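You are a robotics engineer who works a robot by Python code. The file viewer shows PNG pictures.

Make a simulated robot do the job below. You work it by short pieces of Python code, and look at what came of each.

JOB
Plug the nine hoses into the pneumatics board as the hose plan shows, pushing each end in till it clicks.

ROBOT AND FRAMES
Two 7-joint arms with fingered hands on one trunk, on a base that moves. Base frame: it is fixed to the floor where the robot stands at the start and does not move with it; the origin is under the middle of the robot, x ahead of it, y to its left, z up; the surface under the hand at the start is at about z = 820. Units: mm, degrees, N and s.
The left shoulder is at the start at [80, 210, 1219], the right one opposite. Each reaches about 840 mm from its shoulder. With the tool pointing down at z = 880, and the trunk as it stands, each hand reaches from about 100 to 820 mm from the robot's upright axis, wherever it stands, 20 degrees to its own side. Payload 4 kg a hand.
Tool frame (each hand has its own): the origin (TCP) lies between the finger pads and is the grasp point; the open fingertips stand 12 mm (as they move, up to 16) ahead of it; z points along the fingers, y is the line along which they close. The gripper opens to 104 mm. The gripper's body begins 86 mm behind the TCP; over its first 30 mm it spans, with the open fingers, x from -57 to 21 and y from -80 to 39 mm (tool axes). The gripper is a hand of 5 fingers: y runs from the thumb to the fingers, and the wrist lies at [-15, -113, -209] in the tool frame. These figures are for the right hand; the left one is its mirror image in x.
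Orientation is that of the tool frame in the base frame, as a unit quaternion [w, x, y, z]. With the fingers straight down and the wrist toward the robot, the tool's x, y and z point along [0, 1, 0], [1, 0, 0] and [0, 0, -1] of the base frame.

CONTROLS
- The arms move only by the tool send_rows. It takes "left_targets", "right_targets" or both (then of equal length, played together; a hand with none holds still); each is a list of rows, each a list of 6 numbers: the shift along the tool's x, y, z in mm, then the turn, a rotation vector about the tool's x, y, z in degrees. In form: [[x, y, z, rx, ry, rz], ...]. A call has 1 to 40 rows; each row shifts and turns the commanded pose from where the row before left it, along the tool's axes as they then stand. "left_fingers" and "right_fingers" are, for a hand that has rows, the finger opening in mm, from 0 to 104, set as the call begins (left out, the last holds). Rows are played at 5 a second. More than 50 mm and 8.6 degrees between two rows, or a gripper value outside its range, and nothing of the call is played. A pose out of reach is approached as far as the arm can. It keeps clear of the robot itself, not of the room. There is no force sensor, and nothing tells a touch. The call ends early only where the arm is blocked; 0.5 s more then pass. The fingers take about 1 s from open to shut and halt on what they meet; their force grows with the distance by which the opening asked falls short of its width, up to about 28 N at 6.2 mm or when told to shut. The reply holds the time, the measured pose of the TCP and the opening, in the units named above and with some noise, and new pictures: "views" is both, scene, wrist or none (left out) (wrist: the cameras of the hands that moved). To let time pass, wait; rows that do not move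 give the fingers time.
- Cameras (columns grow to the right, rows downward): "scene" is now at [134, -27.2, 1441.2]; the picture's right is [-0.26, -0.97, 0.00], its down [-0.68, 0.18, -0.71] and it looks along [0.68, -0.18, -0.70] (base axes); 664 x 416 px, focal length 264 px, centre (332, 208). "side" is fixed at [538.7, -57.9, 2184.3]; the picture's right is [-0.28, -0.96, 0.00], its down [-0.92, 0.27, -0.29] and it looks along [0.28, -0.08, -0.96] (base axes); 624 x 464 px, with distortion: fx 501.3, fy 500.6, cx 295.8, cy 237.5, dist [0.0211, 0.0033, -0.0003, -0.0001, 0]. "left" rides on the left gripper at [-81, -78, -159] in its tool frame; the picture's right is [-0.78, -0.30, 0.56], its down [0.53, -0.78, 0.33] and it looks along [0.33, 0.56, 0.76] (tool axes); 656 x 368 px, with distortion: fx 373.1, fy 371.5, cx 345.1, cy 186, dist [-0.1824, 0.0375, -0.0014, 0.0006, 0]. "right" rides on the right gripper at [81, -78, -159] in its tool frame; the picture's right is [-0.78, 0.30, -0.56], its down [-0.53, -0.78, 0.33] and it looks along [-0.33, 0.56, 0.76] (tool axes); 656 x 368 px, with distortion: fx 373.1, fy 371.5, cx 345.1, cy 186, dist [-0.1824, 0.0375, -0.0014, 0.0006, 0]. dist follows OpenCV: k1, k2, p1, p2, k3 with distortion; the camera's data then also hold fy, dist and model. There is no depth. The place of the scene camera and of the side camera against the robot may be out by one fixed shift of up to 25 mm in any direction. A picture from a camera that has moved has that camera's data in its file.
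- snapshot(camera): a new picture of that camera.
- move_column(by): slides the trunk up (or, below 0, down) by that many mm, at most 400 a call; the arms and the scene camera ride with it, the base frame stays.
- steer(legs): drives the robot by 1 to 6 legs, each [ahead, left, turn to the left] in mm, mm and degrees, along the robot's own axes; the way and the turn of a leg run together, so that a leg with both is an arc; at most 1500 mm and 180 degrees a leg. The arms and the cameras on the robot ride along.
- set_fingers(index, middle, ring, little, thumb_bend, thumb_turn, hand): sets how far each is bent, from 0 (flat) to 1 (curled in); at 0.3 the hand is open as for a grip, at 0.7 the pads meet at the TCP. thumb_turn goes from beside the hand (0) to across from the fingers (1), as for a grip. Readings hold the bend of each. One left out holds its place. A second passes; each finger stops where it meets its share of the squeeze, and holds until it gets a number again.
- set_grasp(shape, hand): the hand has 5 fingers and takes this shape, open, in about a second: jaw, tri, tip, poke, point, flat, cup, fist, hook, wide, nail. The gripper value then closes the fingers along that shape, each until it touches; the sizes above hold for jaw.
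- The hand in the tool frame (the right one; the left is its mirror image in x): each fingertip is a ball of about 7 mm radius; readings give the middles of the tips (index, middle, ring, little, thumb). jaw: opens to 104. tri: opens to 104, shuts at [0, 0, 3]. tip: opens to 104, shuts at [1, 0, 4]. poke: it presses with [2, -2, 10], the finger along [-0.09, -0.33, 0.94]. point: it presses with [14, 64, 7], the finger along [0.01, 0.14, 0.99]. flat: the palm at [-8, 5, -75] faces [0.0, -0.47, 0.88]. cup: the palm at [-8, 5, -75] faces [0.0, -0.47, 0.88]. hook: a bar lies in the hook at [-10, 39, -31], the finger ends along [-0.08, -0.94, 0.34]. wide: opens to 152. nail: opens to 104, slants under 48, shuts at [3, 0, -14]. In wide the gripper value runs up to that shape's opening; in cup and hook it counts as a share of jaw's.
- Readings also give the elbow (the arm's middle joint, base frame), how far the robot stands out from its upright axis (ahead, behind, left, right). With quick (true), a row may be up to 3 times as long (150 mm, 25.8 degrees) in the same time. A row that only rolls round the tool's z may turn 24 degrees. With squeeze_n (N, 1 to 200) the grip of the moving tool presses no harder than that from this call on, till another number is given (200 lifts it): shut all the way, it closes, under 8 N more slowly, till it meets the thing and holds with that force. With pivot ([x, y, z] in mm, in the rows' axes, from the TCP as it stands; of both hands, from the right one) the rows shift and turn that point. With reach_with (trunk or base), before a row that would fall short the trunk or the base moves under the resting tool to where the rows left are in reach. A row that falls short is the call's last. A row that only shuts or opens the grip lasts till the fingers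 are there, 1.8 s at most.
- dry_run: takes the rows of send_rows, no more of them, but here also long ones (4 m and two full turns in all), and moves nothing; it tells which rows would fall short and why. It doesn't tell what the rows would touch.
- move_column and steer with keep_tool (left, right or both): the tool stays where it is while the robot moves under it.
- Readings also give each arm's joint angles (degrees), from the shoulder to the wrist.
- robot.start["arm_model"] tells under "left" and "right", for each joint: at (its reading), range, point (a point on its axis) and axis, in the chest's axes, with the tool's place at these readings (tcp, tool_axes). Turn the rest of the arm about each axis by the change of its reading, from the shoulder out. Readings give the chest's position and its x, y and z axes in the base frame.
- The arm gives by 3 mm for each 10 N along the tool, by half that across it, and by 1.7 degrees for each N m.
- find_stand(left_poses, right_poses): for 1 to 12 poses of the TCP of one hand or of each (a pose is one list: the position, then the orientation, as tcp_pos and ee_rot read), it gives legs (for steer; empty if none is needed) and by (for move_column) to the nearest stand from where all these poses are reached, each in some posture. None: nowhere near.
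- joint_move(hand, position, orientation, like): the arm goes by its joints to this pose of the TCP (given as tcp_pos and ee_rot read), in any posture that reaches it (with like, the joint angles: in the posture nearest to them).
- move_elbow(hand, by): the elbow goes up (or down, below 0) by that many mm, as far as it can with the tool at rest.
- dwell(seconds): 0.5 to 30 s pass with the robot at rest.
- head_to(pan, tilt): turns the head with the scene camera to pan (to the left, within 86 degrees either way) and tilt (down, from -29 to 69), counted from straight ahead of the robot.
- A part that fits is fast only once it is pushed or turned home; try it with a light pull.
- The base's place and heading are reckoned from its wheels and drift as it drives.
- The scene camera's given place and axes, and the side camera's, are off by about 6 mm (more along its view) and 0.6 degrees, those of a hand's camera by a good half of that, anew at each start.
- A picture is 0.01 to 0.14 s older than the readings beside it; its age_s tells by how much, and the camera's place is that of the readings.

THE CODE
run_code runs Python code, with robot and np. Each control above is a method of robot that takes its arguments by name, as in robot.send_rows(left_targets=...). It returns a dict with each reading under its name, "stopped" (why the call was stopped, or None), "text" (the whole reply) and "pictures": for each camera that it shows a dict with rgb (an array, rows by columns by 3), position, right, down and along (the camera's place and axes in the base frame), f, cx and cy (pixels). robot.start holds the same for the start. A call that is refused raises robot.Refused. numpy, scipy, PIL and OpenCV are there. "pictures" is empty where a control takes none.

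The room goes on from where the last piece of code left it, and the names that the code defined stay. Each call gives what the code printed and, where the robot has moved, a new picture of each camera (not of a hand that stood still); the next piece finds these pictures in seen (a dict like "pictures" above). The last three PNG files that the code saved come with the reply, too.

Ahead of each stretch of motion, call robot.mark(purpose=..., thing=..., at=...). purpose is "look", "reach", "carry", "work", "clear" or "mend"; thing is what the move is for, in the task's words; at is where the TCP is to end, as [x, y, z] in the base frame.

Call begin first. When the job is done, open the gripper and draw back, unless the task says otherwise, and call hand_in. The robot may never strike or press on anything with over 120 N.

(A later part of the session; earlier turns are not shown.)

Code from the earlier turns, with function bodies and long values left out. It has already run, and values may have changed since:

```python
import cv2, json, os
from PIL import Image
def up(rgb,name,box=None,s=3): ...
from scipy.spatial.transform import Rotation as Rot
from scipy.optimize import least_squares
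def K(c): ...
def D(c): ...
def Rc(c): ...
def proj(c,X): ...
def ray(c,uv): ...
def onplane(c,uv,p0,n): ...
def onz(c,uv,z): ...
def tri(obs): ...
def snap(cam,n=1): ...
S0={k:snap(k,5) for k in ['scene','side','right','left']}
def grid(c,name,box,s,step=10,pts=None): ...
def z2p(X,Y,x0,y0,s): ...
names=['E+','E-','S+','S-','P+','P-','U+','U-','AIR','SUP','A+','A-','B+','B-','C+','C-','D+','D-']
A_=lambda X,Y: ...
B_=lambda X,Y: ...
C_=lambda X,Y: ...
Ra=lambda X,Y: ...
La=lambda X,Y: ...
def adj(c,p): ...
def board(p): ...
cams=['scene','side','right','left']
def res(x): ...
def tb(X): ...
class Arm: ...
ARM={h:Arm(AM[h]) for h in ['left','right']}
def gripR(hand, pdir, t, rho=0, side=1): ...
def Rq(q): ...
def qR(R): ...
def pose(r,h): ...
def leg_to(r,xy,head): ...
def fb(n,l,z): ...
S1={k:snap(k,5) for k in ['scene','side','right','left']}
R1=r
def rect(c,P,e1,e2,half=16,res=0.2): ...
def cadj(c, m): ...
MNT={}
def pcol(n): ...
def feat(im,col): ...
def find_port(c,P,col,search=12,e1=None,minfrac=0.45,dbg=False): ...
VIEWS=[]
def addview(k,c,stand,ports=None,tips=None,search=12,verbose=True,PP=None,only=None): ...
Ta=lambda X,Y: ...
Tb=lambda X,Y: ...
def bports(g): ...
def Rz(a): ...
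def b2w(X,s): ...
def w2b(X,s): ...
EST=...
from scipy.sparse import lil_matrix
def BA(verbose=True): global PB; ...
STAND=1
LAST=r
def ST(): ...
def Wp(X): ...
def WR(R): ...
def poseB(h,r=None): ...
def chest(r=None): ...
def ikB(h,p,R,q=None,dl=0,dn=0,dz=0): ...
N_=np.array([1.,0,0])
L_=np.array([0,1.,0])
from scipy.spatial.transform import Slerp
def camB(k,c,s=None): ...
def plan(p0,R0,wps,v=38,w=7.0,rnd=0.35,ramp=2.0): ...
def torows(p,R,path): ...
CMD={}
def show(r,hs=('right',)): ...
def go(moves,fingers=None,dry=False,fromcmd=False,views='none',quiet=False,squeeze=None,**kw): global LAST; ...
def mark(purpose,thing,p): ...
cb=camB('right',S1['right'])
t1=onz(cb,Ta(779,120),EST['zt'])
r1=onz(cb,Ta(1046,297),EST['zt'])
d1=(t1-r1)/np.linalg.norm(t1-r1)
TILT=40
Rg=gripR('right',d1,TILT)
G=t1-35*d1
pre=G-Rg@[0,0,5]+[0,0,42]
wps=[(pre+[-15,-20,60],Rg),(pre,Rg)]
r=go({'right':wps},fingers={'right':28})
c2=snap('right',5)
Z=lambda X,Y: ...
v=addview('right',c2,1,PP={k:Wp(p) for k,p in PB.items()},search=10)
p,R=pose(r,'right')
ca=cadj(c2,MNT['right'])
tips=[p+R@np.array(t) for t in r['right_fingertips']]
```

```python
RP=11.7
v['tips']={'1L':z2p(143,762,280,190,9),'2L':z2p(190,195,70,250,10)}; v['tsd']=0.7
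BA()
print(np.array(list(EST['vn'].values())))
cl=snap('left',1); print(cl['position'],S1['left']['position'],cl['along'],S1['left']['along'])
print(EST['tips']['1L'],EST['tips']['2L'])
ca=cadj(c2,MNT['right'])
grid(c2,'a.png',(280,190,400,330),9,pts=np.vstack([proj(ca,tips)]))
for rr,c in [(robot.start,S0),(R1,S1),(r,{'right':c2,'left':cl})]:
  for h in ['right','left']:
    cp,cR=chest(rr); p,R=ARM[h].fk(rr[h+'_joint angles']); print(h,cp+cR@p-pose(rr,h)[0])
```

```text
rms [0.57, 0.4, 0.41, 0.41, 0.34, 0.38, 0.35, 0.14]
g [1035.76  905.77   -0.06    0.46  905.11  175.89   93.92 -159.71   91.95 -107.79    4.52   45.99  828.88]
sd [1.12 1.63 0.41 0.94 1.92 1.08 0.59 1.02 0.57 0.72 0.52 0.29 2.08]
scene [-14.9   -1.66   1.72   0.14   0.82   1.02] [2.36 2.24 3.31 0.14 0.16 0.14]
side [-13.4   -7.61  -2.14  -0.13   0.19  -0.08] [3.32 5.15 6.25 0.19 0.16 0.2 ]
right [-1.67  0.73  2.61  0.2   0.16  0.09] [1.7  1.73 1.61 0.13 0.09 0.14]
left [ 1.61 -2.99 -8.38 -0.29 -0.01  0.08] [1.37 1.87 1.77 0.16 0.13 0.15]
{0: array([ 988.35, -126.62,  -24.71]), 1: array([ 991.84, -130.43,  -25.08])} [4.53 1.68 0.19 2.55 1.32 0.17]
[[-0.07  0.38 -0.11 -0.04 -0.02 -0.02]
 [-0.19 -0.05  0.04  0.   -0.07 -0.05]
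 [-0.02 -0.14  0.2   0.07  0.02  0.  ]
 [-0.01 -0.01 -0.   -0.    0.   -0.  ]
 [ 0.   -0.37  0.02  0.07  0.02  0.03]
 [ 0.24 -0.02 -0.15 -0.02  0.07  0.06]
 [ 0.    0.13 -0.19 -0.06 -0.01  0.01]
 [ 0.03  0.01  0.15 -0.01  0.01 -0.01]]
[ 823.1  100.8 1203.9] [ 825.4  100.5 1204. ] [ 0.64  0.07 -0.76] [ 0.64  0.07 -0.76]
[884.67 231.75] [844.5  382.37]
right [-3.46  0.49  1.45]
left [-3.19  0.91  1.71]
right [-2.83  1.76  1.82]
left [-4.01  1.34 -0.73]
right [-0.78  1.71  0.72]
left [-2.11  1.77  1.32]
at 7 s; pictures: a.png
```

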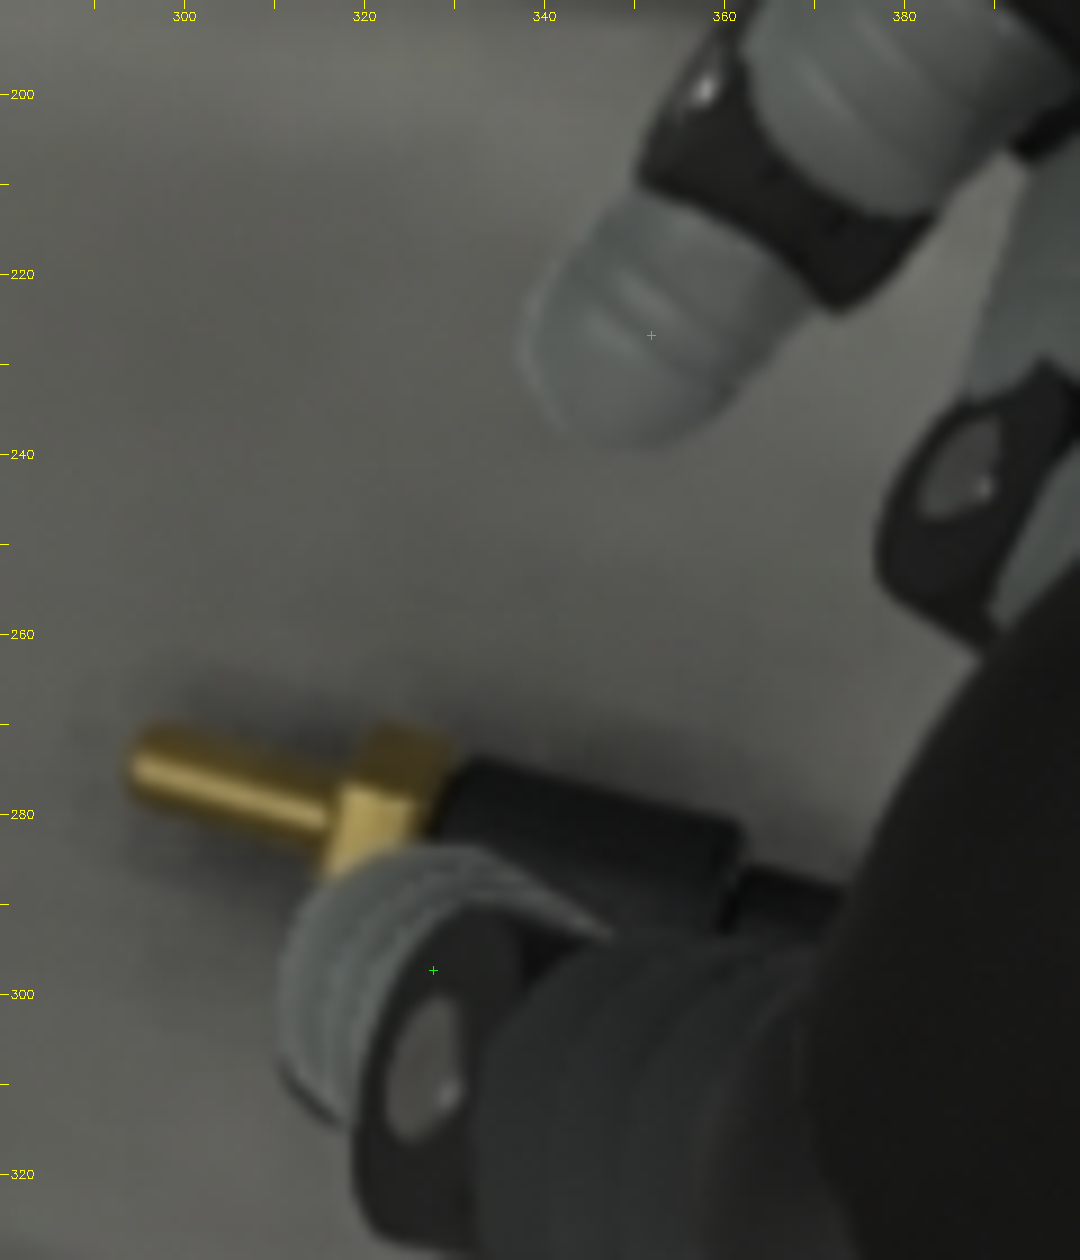

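```python
def orth(M): u,_,vt=np.linalg.svd(M); return u@vt
Rn=orth(np.array([[-0.7762,0.2955,-0.5570],[-0.5348,-0.7766,0.3332],[-0.3340,0.5564,0.7608]]))
NOM={'right':(np.array([81.,-78,-159]),Rn),'left':(np.array([-81.,-78,-159]),Rn*np.array([[1,-1,-1],[-1,1,1],[-1,1,1]]))}
print(np.linalg.det(NOM['left'][1]),NOM['left'][1])
def mkcam(c,pos,Rrows):
    c=dict(c);c['position']=np.array(pos,float);c['right'],c['down'],c['along']=Rrows;return c
def toolcam(h,m=None):
    return cadj(mkcam(S0[h],*NOM[h]),MNT[h] if m is None else m)
def fuse(h,c,r):
    p,R=pose(r,h); pos=p+R@NOM[h][0]; Rr=NOM[h][1]@R.T
    return mkcam(c,(pos+c['position'])/2,orth(Rr+Rc(c)))
for i,rr in [(0,robot.start),(1,robot.start),(4,R1),(5,R1),(7,r)]:
    VIEWS[i]['c']=fuse(VIEWS[i]['k'],VIEWS[i]['c'],rr)
TOOLOBS=[('right',np.array([-0.4,20.6,3.7]),np.array([349.6,226.9]),0.6)]
from scipy.optimize._numdiff import approx_derivative,group_columns
def BA(verbose=True):
    global PB
    sts=sorted({v['stand'] for v in VIEWS}); tk=sorted({t for v in VIEWS for t in v['tips']})
    x0=np.r_[EST['g'],EST['zt'],np.concatenate([MNT[k] for k in cams]),np.concatenate([EST['st'][s] for s in sts]),np.concatenate([EST['tips'][t] for t in tk]),np.concatenate([EST['vn'].get(i,np.zeros(6)) for i in range(len(VIEWS))])]
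    iM=13;iS=iM+24;iT=iS+3*len(sts);iV=iT+2*len(tk)
    def resv(x,i,P):
        v=VIEWS[i];ci=cams.index(v['k']);si=sts.index(v['stand']);n=x[iV+6*i:iV+6*i+6]
        c=cadj(v['c'],x[iM+6*ci:iM+6*ci+6]+n);s=x[iS+3*si:iS+3*si+3]
        X=[P[k] for k in v['ports']]+[[x[iT+2*tk.index(t)],x[iT+1+2*tk.index(t)],x[12]] for t in v['tips']]
        uv=[a for a,b in v['ports'].values()]+list(v['tips'].values()); sd=[b for a,b in v['ports'].values()]+[v.get('tsd',0.6)]*len(v['tips'])
        r=((proj(c,b2w(X,s))-np.array(uv))/np.array(sd)[:,None]).ravel() if len(X) else np.zeros(0)
        return np.r_[r,n[:3]/0.7,n[3:]/0.1]
    def pri(x):
        r=[]
        for i,k in enumerate(cams):
            p=x[iM+6*i:iM+6*i+6]; r+=list(p[:3]/(13 if i<2 else 2.5))+list(p[3:]/(0.7 if i<2 else 0.3))
        r+=[(x[12]-827)/5,(x[5]-176)/.1,(x[6]-94)/.1,(x[8]-92)/.05,(x[11]-46)/.05,x[2]/.1,x[3]/.3,(x[4]-x[1])/.3]
        for h,X,uv,sd in TOOLOBS:
            i=cams.index(h); r+=list((proj(toolcam(h,x[iM+6*i:iM+6*i+6]),X)[0]-uv)/sd)
        return np.array(r)
    def res(x):
        P=bports(x[:12]); return np.concatenate([resv(x,i,P) for i in range(len(VIEWS))]+[pri(x)])
    P=bports(x0[:12]); L=[len(resv(x0,i,P)) for i in range(len(VIEWS))]; S=lil_matrix((sum(L)+len(pri(x0)),len(x0)),dtype=int); a=0
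    for i,v in enumerate(VIEWS):
        ci=cams.index(v['k']);si=sts.index(v['stand'])
        cols=list(range(13))+list(range(iM+6*ci,iM+6*ci+6))+list(range(iS+3*si,iS+3*si+3))+list(range(iV+6*i,iV+6*i+6))
        for t in v['tips']: cols+=[iT+2*tk.index(t),iT+1+2*tk.index(t)]
        for cc in cols: S[a:a+L[i],cc]=1
        a+=L[i]
    S[a:,:iS]=1
    S=S.tocsr(); grp=group_columns(S)
    jac=lambda x:approx_derivative(res,x,method='2-point',abs_step=1e-4,sparsity=(S,grp)).toarray()
    s=least_squares(res,x0,jac=jac,loss='soft_l1',f_scale=2.0,x_scale='jac',max_nfev=20); x=s.x
    sd=np.sqrt(np.diag(np.linalg.pinv(s.jac.T@s.jac)))
    EST['g']=x[:12];EST['zt']=x[12]
    for i,k in enumerate(cams): MNT[k]=x[iM+6*i:iM+6*i+6]
    for i,k in enumerate(sts): EST['st'][k]=x[iS+3*i:iS+3*i+3]
    for i,k in enumerate(tk): EST['tips'][k]=x[iT+2*i:iT+2*i+2]
    for i in range(len(VIEWS)): EST['vn'][i]=x[iV+6*i:iV+6*i+6]
    PB=bports(x[:12])
    if verbose:
        a=0;o=[]
        for l in L: o.append(round(float(np.sqrt(np.mean(s.fun[a:a+l]**2))),2));a+=l
        print('rms',o);print('g',x[:13]);print('sd',sd[:13])
        for i,k in enumerate(cams): print(k,MNT[k],sd[iM+6*i:iM+6*i+6])
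        print(EST['st'],sd[iS:iT])
BA(); print(np.array(list(EST['vn'].values())))
def locate(h,n=4,add=False,search=6,skip=(),verbose=True,c=None):
    # camera in board frame, refined on the ports it sees
    c=snap(h,n) if c is None else c
    cw=fuse(h,c,LAST) if h in NOM else c
    cb=camB(h,cw); obs={}
    for nm in names:
        if nm in skip: continue
        f=find_port(cb,PB[nm],pcol(nm),search,e1=-L_)
        if f: obs[nm]=(f['uv'],0.12 if f['inl']>0.85 else 0.4)
    if obs:
        X=np.array([PB[k] for k in obs]);uv=np.array([a for a,b in obs.values()]);sd=np.array([b for a,b in obs.values()])[:,None]
        s=least_squares(lambda m:np.r_[((proj(cadj(cb,m),X)-uv)/sd).ravel(),m[:3]/1.0,m[3:]/0.15],np.zeros(6),loss='soft_l1',f_scale=2)
        cb=cadj(cb,s.x)
        if verbose: print(h,'ports',list(obs),'corr',s.x,'rms',np.sqrt(np.mean(s.fun**2)).round(2))
    elif verbose: print(h,'no ports')
    if add: VIEWS.append(dict(k=h,c=cw,stand=STAND,ports=obs,tips={}))
    cb['obs']=obs
    if h in NOM:
        tc=toolcam(h); R=Rc(cb).T@Rc(tc); cb['R']=R; cb['p']=cb['position']-R@tc['position']
    return cb
cb=locate('right',c=c2); print(cb['p'],poseB('right')[0],CMD['right'][0]); print(EST['tips']['1L'],EST['zt'])
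print(onz(cb,z2p(143,762,280,190,9),EST['zt']))
```

```text
1.0000000000000007 [[-0.78 -0.3   0.56]
 [ 0.53 -0.78  0.33]
 [ 0.33  0.56  0.76]]
rms [0.54, 0.28, 0.4, 0.41, 0.27, 0.34, 0.32, 0.25]
g [1034.8   904.72   -0.01    0.01  904.68  176.01   93.98 -159.84   92.   -107.88    4.23   46.01  827.59]
sd [1.29 1.32 0.1  0.24 1.34 0.08 0.08 0.21 0.04 0.22 0.29 0.04 1.39]
scene [-14.74  -1.56   3.33   0.19   0.79   1.01] [2.09 1.91 1.66 0.14 0.17 0.15]
side [-13.24  -8.58  -1.39  -0.11   0.18  -0.08] [3.24 3.33 1.91 0.17 0.17 0.21]
right [-1.16 -0.22  3.71  0.25  0.12  0.05] [0.46 0.59 1.5  0.14 0.1  0.15]
left [ 2.56 -3.53 -6.83 -0.28 -0.03  0.07] [1.33 1.25 1.59 0.16 0.13 0.15]
{0: array([ 990.22, -126.79,  -24.72]), 1: array([ 993.55, -130.98,  -25.02])} [1.17 1.62 0.2  0.88 0.87 0.18]
[[-0.3   0.56 -0.18 -0.03 -0.02 -0.04]
 [-0.21 -0.14 -0.02  0.01 -0.03 -0.05]
 [ 0.01 -0.23  0.38  0.06  0.03  0.01]
 [-0.03 -0.02 -0.   -0.    0.   -0.  ]
 [ 0.15 -0.18 -0.24  0.04  0.02  0.03]
 [ 0.4  -0.09 -0.3  -0.04  0.02  0.06]
 [-0.04  0.22 -0.37 -0.05 -0.02  0.  ]
 [-0.05 -0.25  0.72  0.01 -0.    0.02]]
right ports ['SUP', 'A+', 'A-', 'B+', 'B-', 'C+', 'D+', 'D-'] corr [-0.02 -0.23  0.73  0.01 -0.01  0.01] rms 0.25
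[881.97 196.21 874.45] [881.1  195.49 874.3 ] [882.43 191.68 871.75]
[884.8  231.56] 827.5943741462376
[884.95 231.45 827.59]
at 7 s; pictures: none, as the robot has not moved
```

```python
PIN=np.array([-0.2,-0.5,3.6])
def sync(h,cb): CMD[h]=(cb['p'].copy(),cb['R'].copy())
t1=np.r_[EST['tips']['1L'],EST['zt']]
G=t1-35*d1+[0,0,-0.2]; Pg=G-Rg@PIN
sync('right',cb)
mark('reach','left end of the far black hose',Pg)
r=go({'right':[(Pg,Rg)]},fromcmd=True,v=16)
print(r['right_fingertips'])
cb=locate('right',add=True); print(cb['p']-Pg, cb['p']+cb['R']@PIN-G)
grid(cb,'a.png',(250,190,410,330),8,pts=proj(cb,[t1,G]))
```

```text
right t 8.5 B [883.36 191.36 832.1 ] w 28.7 idx [-0.4, 20.6, 3.7] th [1.0, -20.9, 2.4] q [5.2, 26.5, 6.9, 67.6, 40.6, -62.1, -5.2] stopped None
   err [-1.   -3.05  1.82] [ 0.51 -0.04 -0.4 ]
[[-0.4, 20.6, 3.7], [-8.9, -4.4, -46.4], [-24.8, -6.6, -55.5], [-36.3, -7.4, -61.6], [1.0, -20.9, 2.4]]
right ports ['SUP', 'A+', 'A-', 'B+', 'B-', 'C+', 'C-', 'D+', 'D-'] corr [-0.65 -0.5   0.17  0.    0.07 -0.04] rms 0.25
[-0.78 -1.5   2.01] [-0.77 -1.47  2.03]
at 8 s; pictures: scene, right, side, a.png
```

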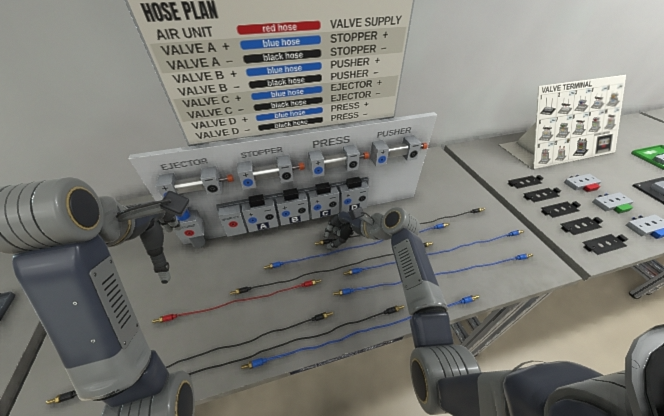

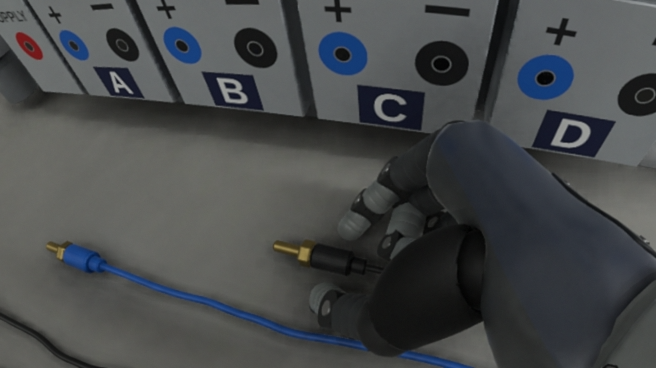

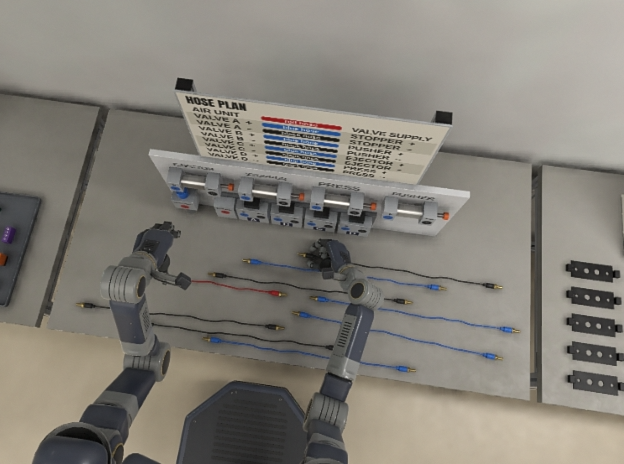

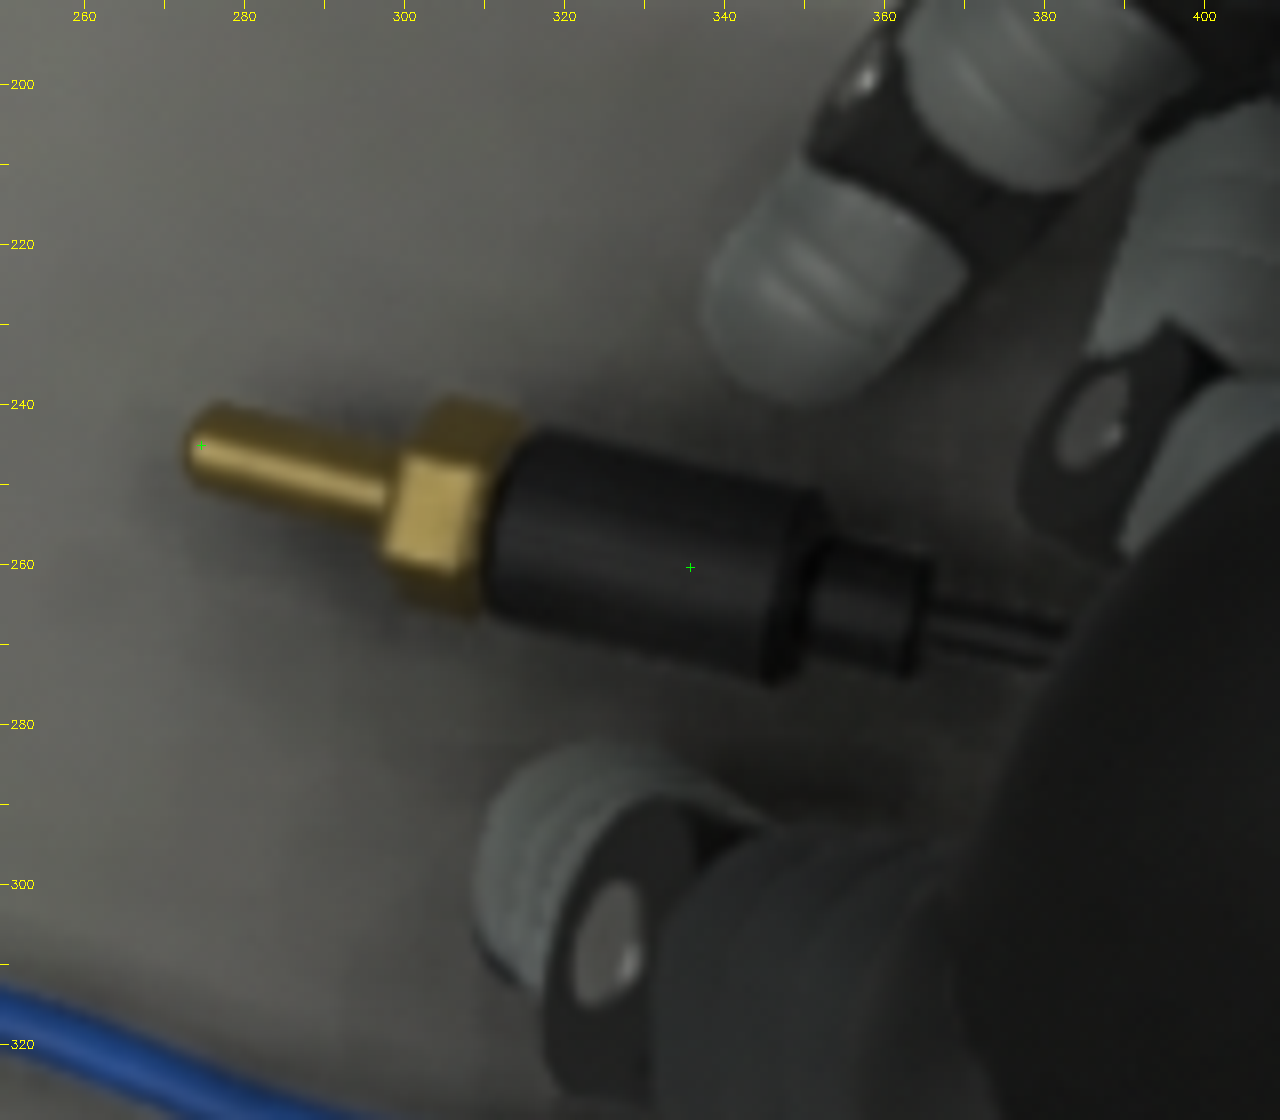

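```python
c3=cb
def fingers(h,f,n=2,squeeze=None):
    global LAST
    a={h+'_targets':[[0.]*6]*n,h+'_fingers':f}
    if squeeze: a['squeeze_n']=squeeze
    LAST=robot.send_rows(views='none',**a); show(LAST,[h]); return LAST
r=fingers('right',0,1)
c4=locate('right')
grid(c4,'a.png',(250,190,410,330),6)
```

```text
right t 9.2 B [883.82 193.45 831.1 ] w 16.4 idx [0.0, 16.3, 4.2] th [0.6, -16.6, 3.5] q [5.1, 26.6, 6.9, 67.5, 40.5, -62.0, -5.1] stopped None
   err [-0.54 -0.96  0.82] [ 0.51 -0.04 -0.4 ]
right ports ['SUP', 'A+', 'A-', 'B+', 'B-', 'C+', 'C-', 'D+', 'D-'] corr [-0.12 -0.42  0.26  0.    0.08 -0.02] rms 0.24
at 9 s; pictures: scene, right, side, a.png
```

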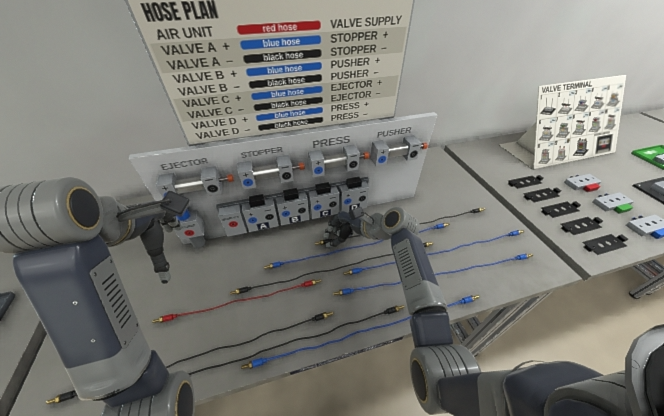

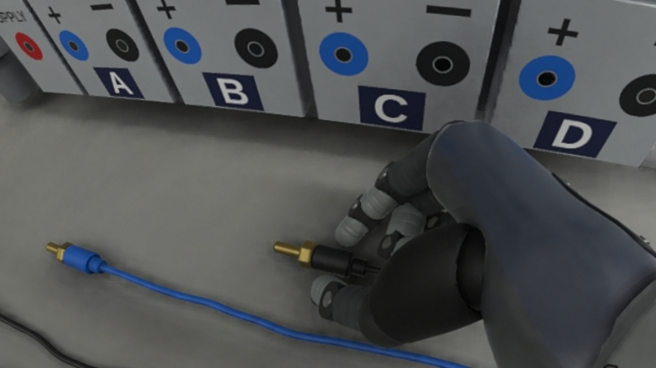

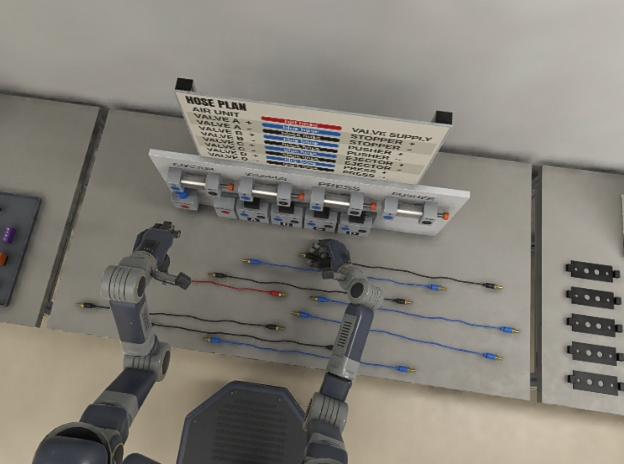

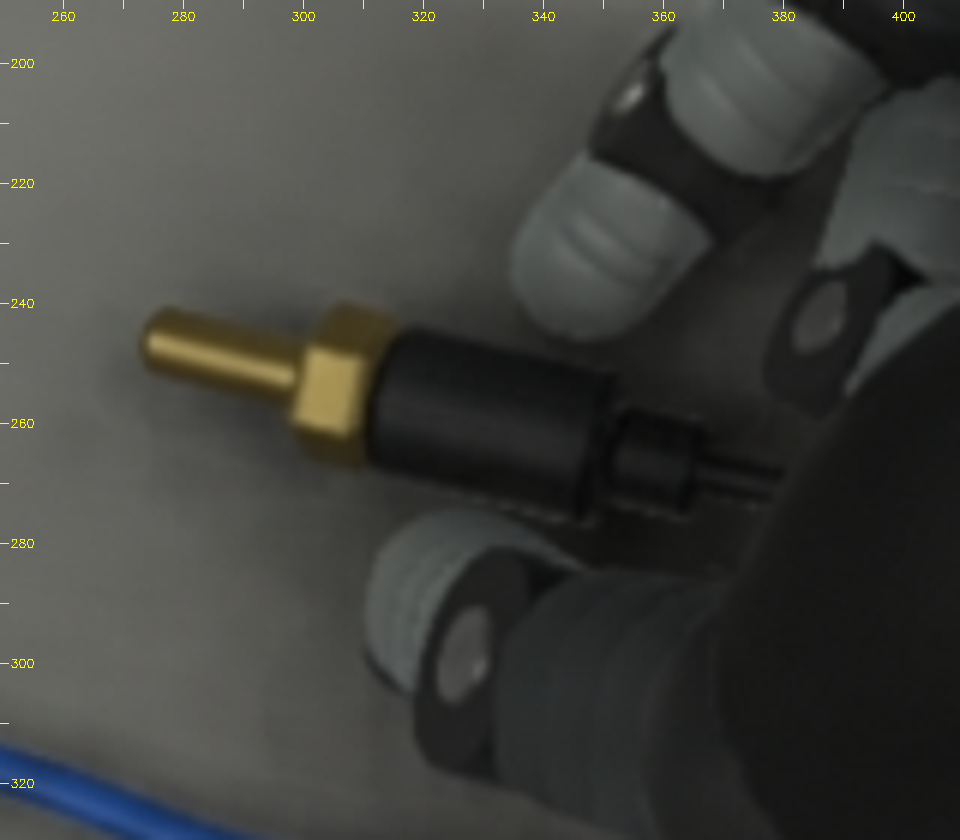

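```python
r=robot.dwell(seconds=0.5); LAST=r; show(r); print(r['right_bend'])
c4=locate('right'); print(c4['p']-c3['p'])
grid(c4,'a.png',(250,190,410,330),6)
```

```text
right t 9.7 B [883.5  193.41 831.  ] w 7.7 idx [1.1, 11.3, 3.5] th [1.5, -13.3, 4.0] q [5.1, 26.6, 6.9, 67.5, 40.5, -62.0, -5.1] stopped None
   err [-0.86 -0.99  0.72] [ 0.51 -0.04 -0.4 ]
[0.66, 0.93, 0.95, 0.96, 0.67, 1.0]
right ports ['SUP', 'A+', 'A-', 'B+', 'B-', 'C+', 'C-', 'D+', 'D-'] corr [-0.04 -0.64  0.02  0.03  0.07  0.  ] rms 0.24
[ 0.25  0.6  -0.07]
at 10 s; pictures: scene, right, side, a.png
```

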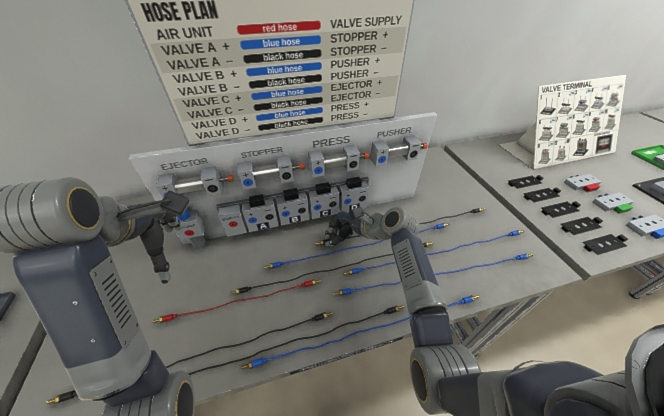

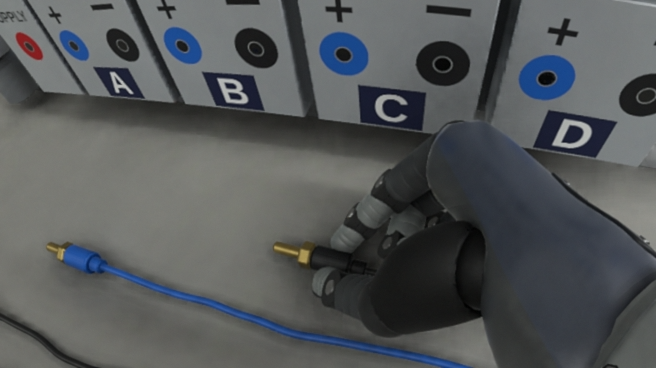

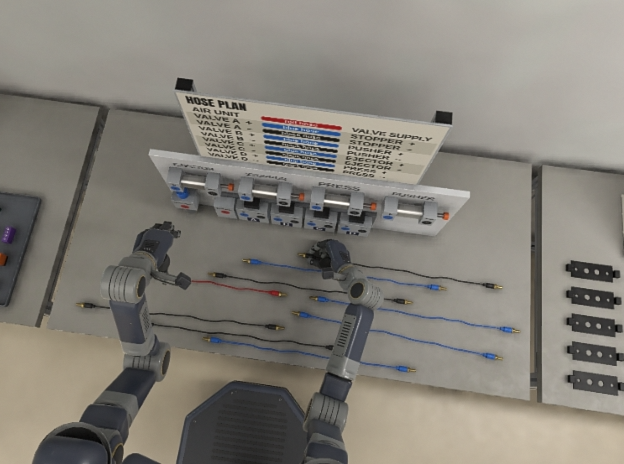

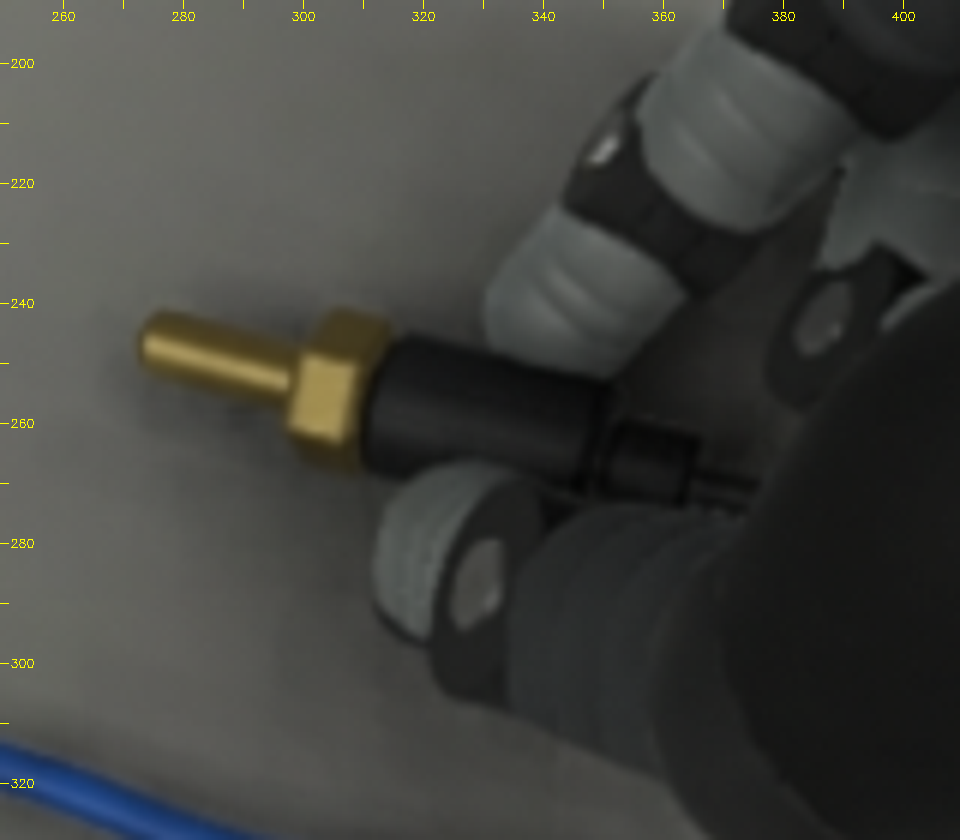

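```python
def lookpose(h,Cp,T,uv,roll):
    tc=toolcam(h); dt=ray(tc,uv); d=np.array(T,float)-Cp; d/=np.linalg.norm(d)
    R0=Rot.align_vectors([d,[0,0,-1]],[dt,[0,0.3,1]],weights=[1e4,1])[0]
    R=(Rot.from_rotvec(d*np.radians(roll))*R0).as_matrix()
    return np.array(Cp)-R@tc['position'],R
for Cp in [(720,600,1070),(740,560,1080)]:
  for uv in [(480,110),(520,160)]:
    for roll in [-30,0,30]:
        p,R=lookpose('left',np.array(Cp,float),(945,200,905),uv,roll); q,ok,m=ikB('left',p,R)
        cc=mkcam(S0['left'],Cp,Rc(toolcam('left'))@R.T)
        print(Cp,uv,roll,p,'z',R[:,2],'wrist',p+R@[15,-113,-209],ok,int(m),proj(cc,[PB['D-'],PB['A+'],PB['P+']]).round().tolist())
```

```text
(720, 600, 1070) (480, 110) -30 [836.94 509.05 932.53] z [ 0.02 -0.71 -0.71] wrist [ 744.11  706.13 1028.53] True 32 [[523.0, 88.0], [365.0, 158.0], [487.0, 0.0]]
(720, 600, 1070) (480, 110) 0 [873.08 513.93 969.99] z [ 0.24 -0.54 -0.81] wrist [ 772.02  704.2  1071.26] True 34 [[506.0, 69.0], [402.0, 207.0], [432.0, 14.0]]
(720, 600, 1070) (480, 110) 30 [ 889.85  503.4  1018.38] z [ 0.5  -0.42 -0.76] wrist [ 778.33  687.95 1119.27] True 36 [[482.0, 63.0], [460.0, 234.0], [392.0, 53.0]]
(720, 600, 1070) (520, 160) -30 [837.43 508.44 933.35] z [ 0.1  -0.82 -0.57] wrist [ 714.43  698.24 1007.68] True 36 [[569.0, 151.0], [394.0, 171.0], [561.0, 56.0]]
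(720, 600, 1070) (520, 160) 0 [873.1  513.08 970.74] z [ 0.24 -0.69 -0.68] wrist [ 753.52  707.21 1039.22] True 37 [[558.0, 129.0], [414.0, 230.0], [503.0, 53.0]]
(720, 600, 1070) (520, 160) 30 [ 889.43  502.44 1018.82] z [ 0.42 -0.58 -0.7 ] wrist [ 775.95  701.1  1084.63] True 36 [[537.0, 115.0], [461.0, 273.0], [452.0, 78.0]]
(740, 560, 1080) (480, 110) -30 [853.61 476.36 935.28] z [ 0.   -0.67 -0.74] wrist [ 762.5   668.12 1042.99] True 35 [[527.0, 82.0], [351.0, 172.0], [488.0, -10.0]]
(740, 560, 1080) (480, 110) 0 [890.73 479.67 971.95] z [ 0.22 -0.5  -0.84] wrist [ 791.55  664.33 1084.82] True 37 [[507.0, 62.0], [397.0, 226.0], [427.0, 6.0]]
(740, 560, 1080) (480, 110) 30 [ 908.84  466.96 1019.32] z [ 0.48 -0.38 -0.79] wrist [ 799.23  645.86 1131.82] True 39 [[479.0, 57.0], [464.0, 253.0], [384.0, 48.0]]
(740, 560, 1080) (520, 160) -30 [854.12 475.71 936.07] z [ 0.08 -0.79 -0.61] wrist [ 732.3   661.04 1022.59] True 40 [[575.0, 147.0], [377.0, 180.0], [564.0, 47.0]]
(740, 560, 1080) (520, 160) 0 [890.76 478.78 972.67] z [ 0.22 -0.66 -0.72] wrist [ 772.18  668.75 1053.46] True 41 [[561.0, 122.0], [403.0, 246.0], [501.0, 44.0]]
(740, 560, 1080) (520, 160) 30 [ 908.44  465.97 1019.73] z [ 0.41 -0.54 -0.73] wrist [ 795.86  660.62 1097.92] True 39 [[536.0, 108.0], [459.0, 293.0], [446.0, 71.0]]
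at 10 s; pictures: none, as the robot has not moved
```

```python
DIM=dict(rp=2.7,lp=16.0,lc=22.5,rc=7.2,lb=44.5,rb=6.6,lr=52.5,rr=4.2)
_a=np.linspace(0,2*np.pi,28,endpoint=False)
def circ(T,d,s,r):
    e1=np.cross(d,[0.3,0.2,1.]);e1/=np.linalg.norm(e1);e2=np.cross(d,e1)
    return T-s*d+r*(np.cos(_a)[:,None]*e1+np.sin(_a)[:,None]*e2)
def hull(c,T,d,rings): return cv2.convexHull(proj(c,np.vstack([circ(T,d,s,r) for s,r in rings])).astype(np.float32))[:,0,:]
def sdf(H,px):
    E=np.roll(H,-1,0)-H; Ln=np.linalg.norm(E,axis=1); k=Ln>1e-4; Nn=np.c_[E[k,1],-E[k,0]]/Ln[k,None]
    if ((H.mean(0)-H[k])*Nn).sum(1).mean()>0: Nn=-Nn
    return (px@Nn.T-(H[k]*Nn).sum(1)).max(1)
def brass(rgb):
    f=rgb.astype(np.float32); y=np.minimum(f[...,0],f[...,1])-f[...,2]
    return np.clip((y/(f[...,1]+25)-0.07)/0.22,0,1)
def parts(c,T,d,dr=0):
    return dict(pin=hull(c,T,d,[(0,DIM['rp']-0.5),(0.6,DIM['rp']),(DIM['lp'],DIM['rp'])]),col=hull(c,T,d,[(DIM['lp'],DIM['rc']+dr),(DIM['lc'],DIM['rc']+dr)]),
      body=hull(c,T,d,[(DIM['lc'],DIM['rb']),(DIM['lb'],DIM['rb'])]),rel=hull(c,T,d,[(DIM['lb'],DIM['rr']),(DIM['lr'],DIM['rr'])]))
def bmodel(c,T,d,px,sig,dr=0,grow=0):
    P=parts(c,T,d,dr); g=lambda H,o=0:1/(1+np.exp(np.clip((sdf(H,px)-o)*1.7/sig,-30,30)))
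    sp,sc=sdf(P['pin'],px),sdf(P['col'],px); m=1/(1+np.exp(np.clip((np.minimum(sp,sc)-grow)*1.7/sig,-30,30)))
    if (c['position']-(T-DIM['lc']*d))@d<0: m=m*(1-g(P['body'],-grow))
    return m
def dvec(yaw,pit): y,p=np.radians([yaw,pit]); return np.array([np.cos(p)*np.cos(y),np.cos(p)*np.sin(y),np.sin(p)])
def fitplug(cs,T0,d0,prior=None,sigs=(4,1.8,0.8),pad=14,free=None):
    x=np.r_[T0,np.degrees(np.arctan2(d0[1],d0[0])),np.degrees(np.arcsin(d0[2])),np.zeros(2*len(cs))]
    B=[brass(c['rgb']) for c in cs]
    for sig in sigs:
        dat=[]
        for c,b in zip(cs,B):
            P=parts(c,x[:3],dvec(*x[3:5])); H=np.vstack([P['pin'],P['col']]); pd=pad if sig>2 else 5
            x0,y0=np.maximum(np.floor(H.min(0)-pd),0).astype(int); x1,y1=np.minimum(np.ceil(H.max(0)+pd),[b.shape[1]-1,b.shape[0]-1]).astype(int)
            U,V=np.meshgrid(np.arange(x0,x1+1),np.arange(y0,y1+1)); bb=cv2.GaussianBlur(b,(0,0),np.sqrt(sig**2-0.64)) if sig>0.85 else b
            dat.append((np.c_[U.ravel(),V.ravel()].astype(float),bb[y0:y1+1,x0:x1+1].ravel()))
        def res(x):
            T,d=x[:3],dvec(*x[3:5]); r=[(bmodel(c,T,d,px,sig,x[5+2*i],x[6+2*i])-b)/0.3 for i,(c,(px,b)) in enumerate(zip(cs,dat))]
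            r.append(x[5:]/(0.3 if sig<1 else 0.05))
            if prior: r.append(prior(T,d))
            return np.concatenate(r)
        s=least_squares(res,x,jac=lambda x:approx_derivative(res,x,method='2-point',abs_step=0.03),max_nfev=15); x=s.x
    return x[:3],dvec(*x[3:5]),dict(rms=round(float(np.sqrt(np.mean(s.fun**2))*0.3),3),nuis=x[5:].round(2))
def overlay(c,T,d,name=None,half=(70,50),s=6,extra=None):
    m=proj(c,T-15*d)[0]; x0,y0=int(m[0]-half[0]),int(m[1]-half[1]); box=(x0,y0,x0+2*half[0],y0+2*half[1])
    rgb=(255*(c['rgb']/255.)**0.75).astype(np.uint8)
    im=np.array(Image.fromarray(rgb).crop(box).resize((2*half[0]*s,2*half[1]*s),Image.BICUBIC)).copy()
    for H in parts(c,T,d).values(): cv2.polylines(im,[((H-[x0,y0]+.5)*s).round().astype(np.int32)],True,(0,255,0),1)
    if extra is not None:
        for p in proj(c,extra): cv2.drawMarker(im,tuple(int(a) for a in ((p-[x0,y0]+.5)*s).round()),(255,0,255),cv2.MARKER_CROSS,9,1)
    if name: Image.fromarray(im).save(name)
    return im
ontable=lambda T,d:np.array([(T[2]-EST['zt'])/0.05,d[2]/0.002])
T,d,info=fitplug([c3],t1,d1,ontable); print(T,d,info)
i1=overlay(c3,T,d,s=7)
c2b=locate('right',c=c2,verbose=False,search=6) if False else None
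T2,d2,info=fitplug([c3],np.r_[EST['tips']['2L'],EST['zt']],L_,ontable); print(T2,d2,info)
i2=overlay(c3,T2,d2,s=7)
Image.fromarray(np.vstack([i1,i2])).save('a.png')
Image.fromarray((brass(c3['rgb'])[200:300,20:380]*255).astype(np.uint8)).resize((1440,400),Image.NEAREST).save('b.png')
```

```text
[884.82 231.4  827.6 ] [0.01 1.   0.  ] {'rms': 0.063, 'nuis': array([-0.82,  0.44])}
[844.63 381.78 827.6 ] [-0.  1. -0.] {'rms': 0.07, 'nuis': array([-1.12, -0.12])}
at 10 s; pictures: a.png, b.png
```

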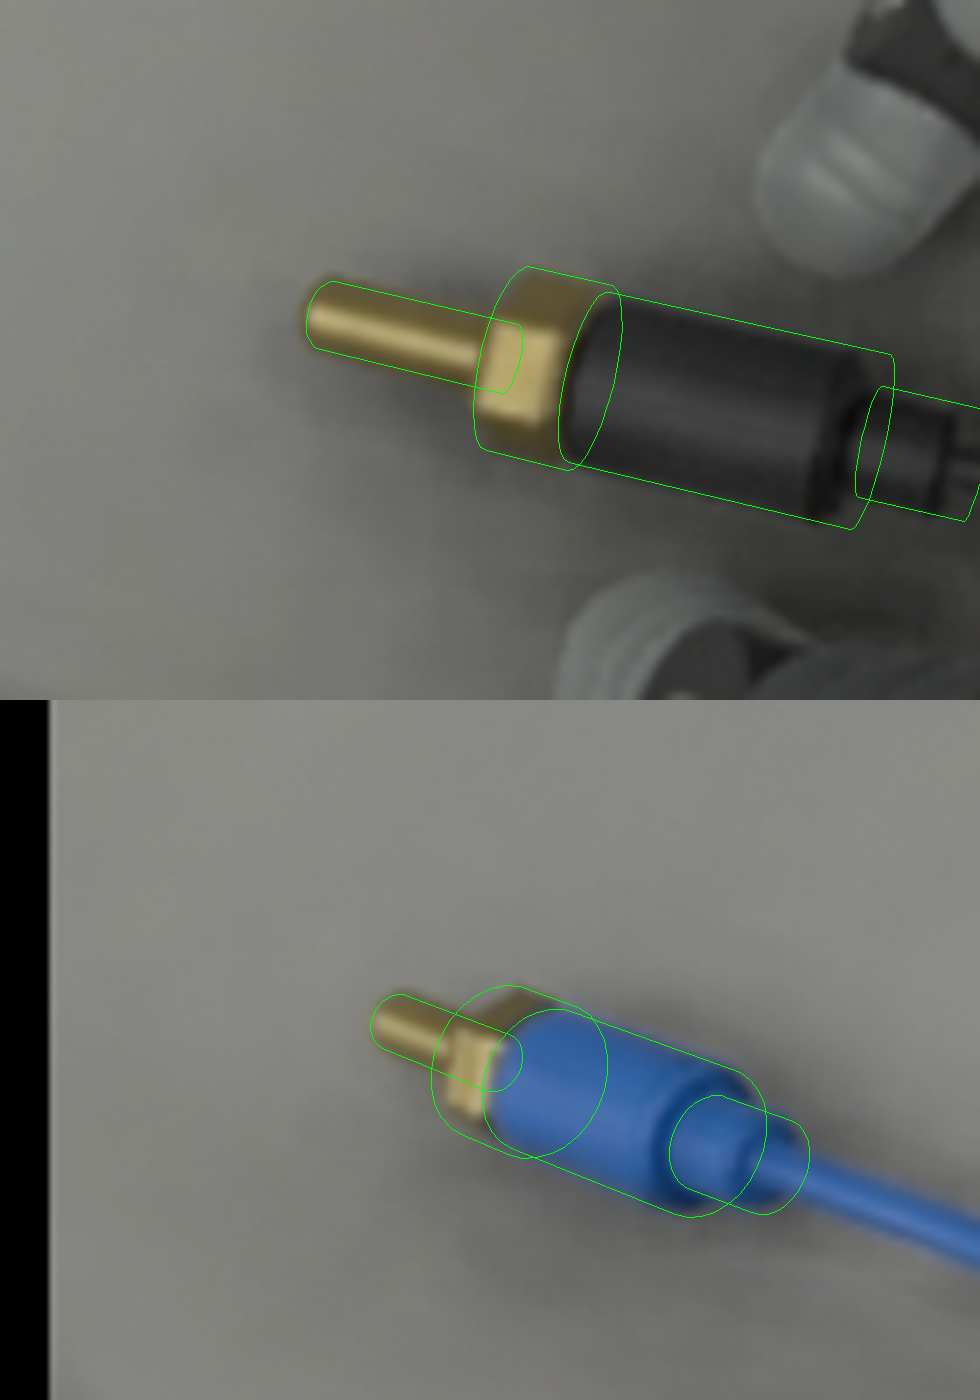

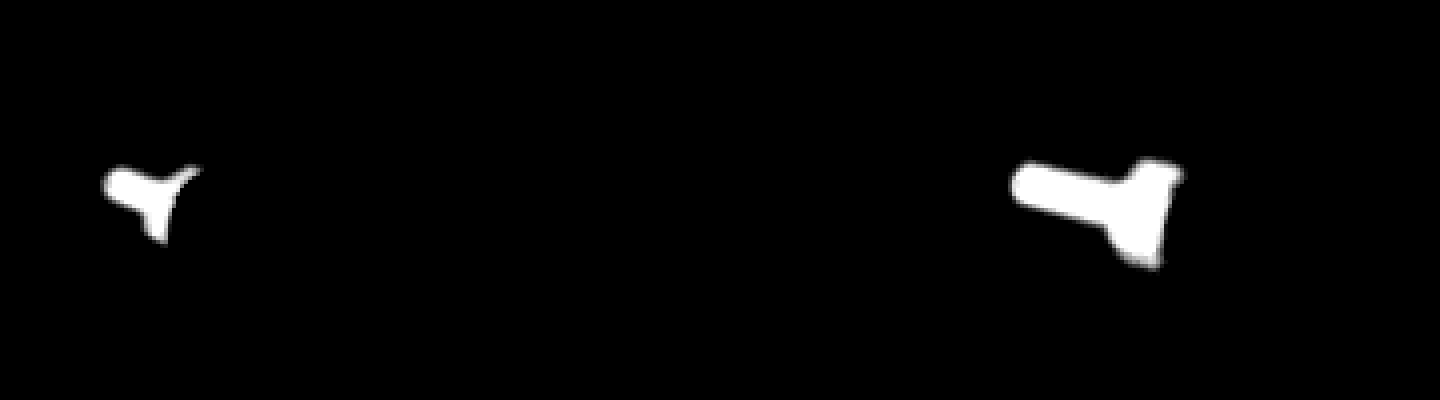

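```python
DIM.update(rc=6.7,lb=42.5,lr=50.0,rb=6.5,lc=22.3)
def pinch(h,r=None):
    f=np.array((r or LAST)[h+'_fingertips']); a=f[0]-f[4]; return (f[0]+f[4])/2,a/np.linalg.norm(a),np.linalg.norm(a)
def inhand(h,cb,T0=None,d0=None,others=(),sd_y=0.1):
    m,a,w=pinch(h); R,p=cb['R'],cb['p']; M=p+R@m; A=R@a; sg=1 if h=='right' else -1
    if T0 is None:
        d0=R@np.array([sg*np.cos(np.radians(TILT)),0,np.sin(np.radians(TILT))]); T0=M+35*d0
    def prior(T,d):
        e=np.cross(d,A); return np.array([(T-M)@A/sd_y,d@A/(sd_y/10),(T-M)@e/0.5])
    T,d,info=fitplug([cb]+list(others),T0,d0,prior)
    Tt,dt=R.T@(T-p),R.T@d
    print('  inhand tip',Tt,'tilt',round(np.degrees(np.arctan2(dt[2],sg*dt[0])),1),'yaw',round(np.degrees(np.arcsin(dt[1])),1),'s',round((T-M)@d,1),'e',round((T-M)@np.cross(d,A),2),'y',round((T-M)@A,2),'w',round(w,1),info)
    return T,d,Tt,dt
T,d,Tt,dt=inhand('right',c4); print(T,d)
def inspose(h,Tt,dt,tip,rho):
    R=gripR(h,N_,TILT,rho); R=Rot.align_vectors([N_],[R@dt])[0].as_matrix()@R
    return np.array(tip)-R@Tt,R
ps,Rs=inspose('right',Tt,dt,PB['D-']-14*N_,10)
pl,Rl=lookpose('left',np.array([690,610,1070.]),(945,200,905),(500,130),-10)
sync('right',c4); CMD['left']=poseB('left')
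mv={'right':[(c4['p']+[-4,0,30],c4['R']),(ps+[-28,20,0],Rs),(ps,Rs)],'left':[(pl,Rl)]}
print(pl,ps,go(mv,dry=True,fromcmd=True,v=30,w=6.5))
mark('carry','black hose end to VALVE D -',ps)
r=go(mv,fromcmd=True,v=30,w=6.5,fingers={'left':28})
cR=locate('right',add=True); cL=locate('left',add=True,search=10)
T,d,Tt,dt=inhand('right',cR); print(T-PB['D-'],d)
overlay(cR,T,d,'a.png',extra=[PB['D-']]); overlay(cL,T,d,'b.png',half=(40,30),s=12,extra=[PB['D-']])
```

```text
inhand tip [25.59 -0.44 28.59] tilt 41.3 yaw 0.6 s 34.7 e 2.62 y -0.34 w 24.6 {'rms': 0.08, 'nuis': array([-0.51,  0.68])}
[884.62 231.53 827.09] [ 0.04  1.   -0.01]
[838.53 528.95 959.47] [899.89  65.55 909.08] every row is in reach
left fingertips at the last pose, as now bent (base frame): [[1011.0, 83.0, 993.0], [1026.0, 88.0, 986.0], [1042.0, 95.0, 982.0], [1055.0, 115.0, 988.0], [957.0, 163.0, 926.0]]
right fingertips at the last pose, as now bent (base frame): [[846.0, -331.0, 903.0], [811.0, -306.0, 938.0], [796.0, -296.0, 934.0], [786.0, -290.0, 932.0], [855.0, -312.0, 909.0]]
right t 14.4 B [899.81  68.15 907.1 ] w 7.8 idx [1.1, 11.3, 3.5] th [1.7, -12.2, 2.4] q [-13.8, 27.9, 12.5, 84.0, -36.9, -75.7, 105.4] stopped None
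   err [-0.08  2.6  -1.98] [-0.63 -0.2   0.4 ]
left t 14.4 B [838.14 528.47 960.3 ] w 27.0 idx [-6.5, 20.8, 3.6] th [0.0, -22.1, 3.5] q [12.3, 29.5, 20.9, 77.4, 64.3, -88.4, -49.4] stopped None
   err [-0.38 -0.49  0.83] [ 0.1  -0.03  0.37]
right ports ['P-', 'D+', 'D-'] corr [-0.12 -2.41 -0.18 -0.1   0.04  0.03] rms 0.79
left ports ['E+', 'E-', 'S+', 'S-', 'P+', 'P-', 'U+', 'U-', 'SUP', 'A+', 'A-', 'B+', 'B-', 'C+', 'C-', 'D+', 'D-'] corr [-1.66  0.56 -1.01  0.11 -0.09  0.  ] rms 0.54
  inhand tip [25.04 -1.36 28.11] tilt 41.5 yaw -1.1 s 34.4 e 3.17 y -0.34 w 23.5 {'rms': 0.079, 'nuis': array([-0.34,  0.41])}
[-14.07   1.97  -0.68] [1.   0.04 0.  ]
at 14 s; pictures: scene, right, left, side, a.png, b.png
```

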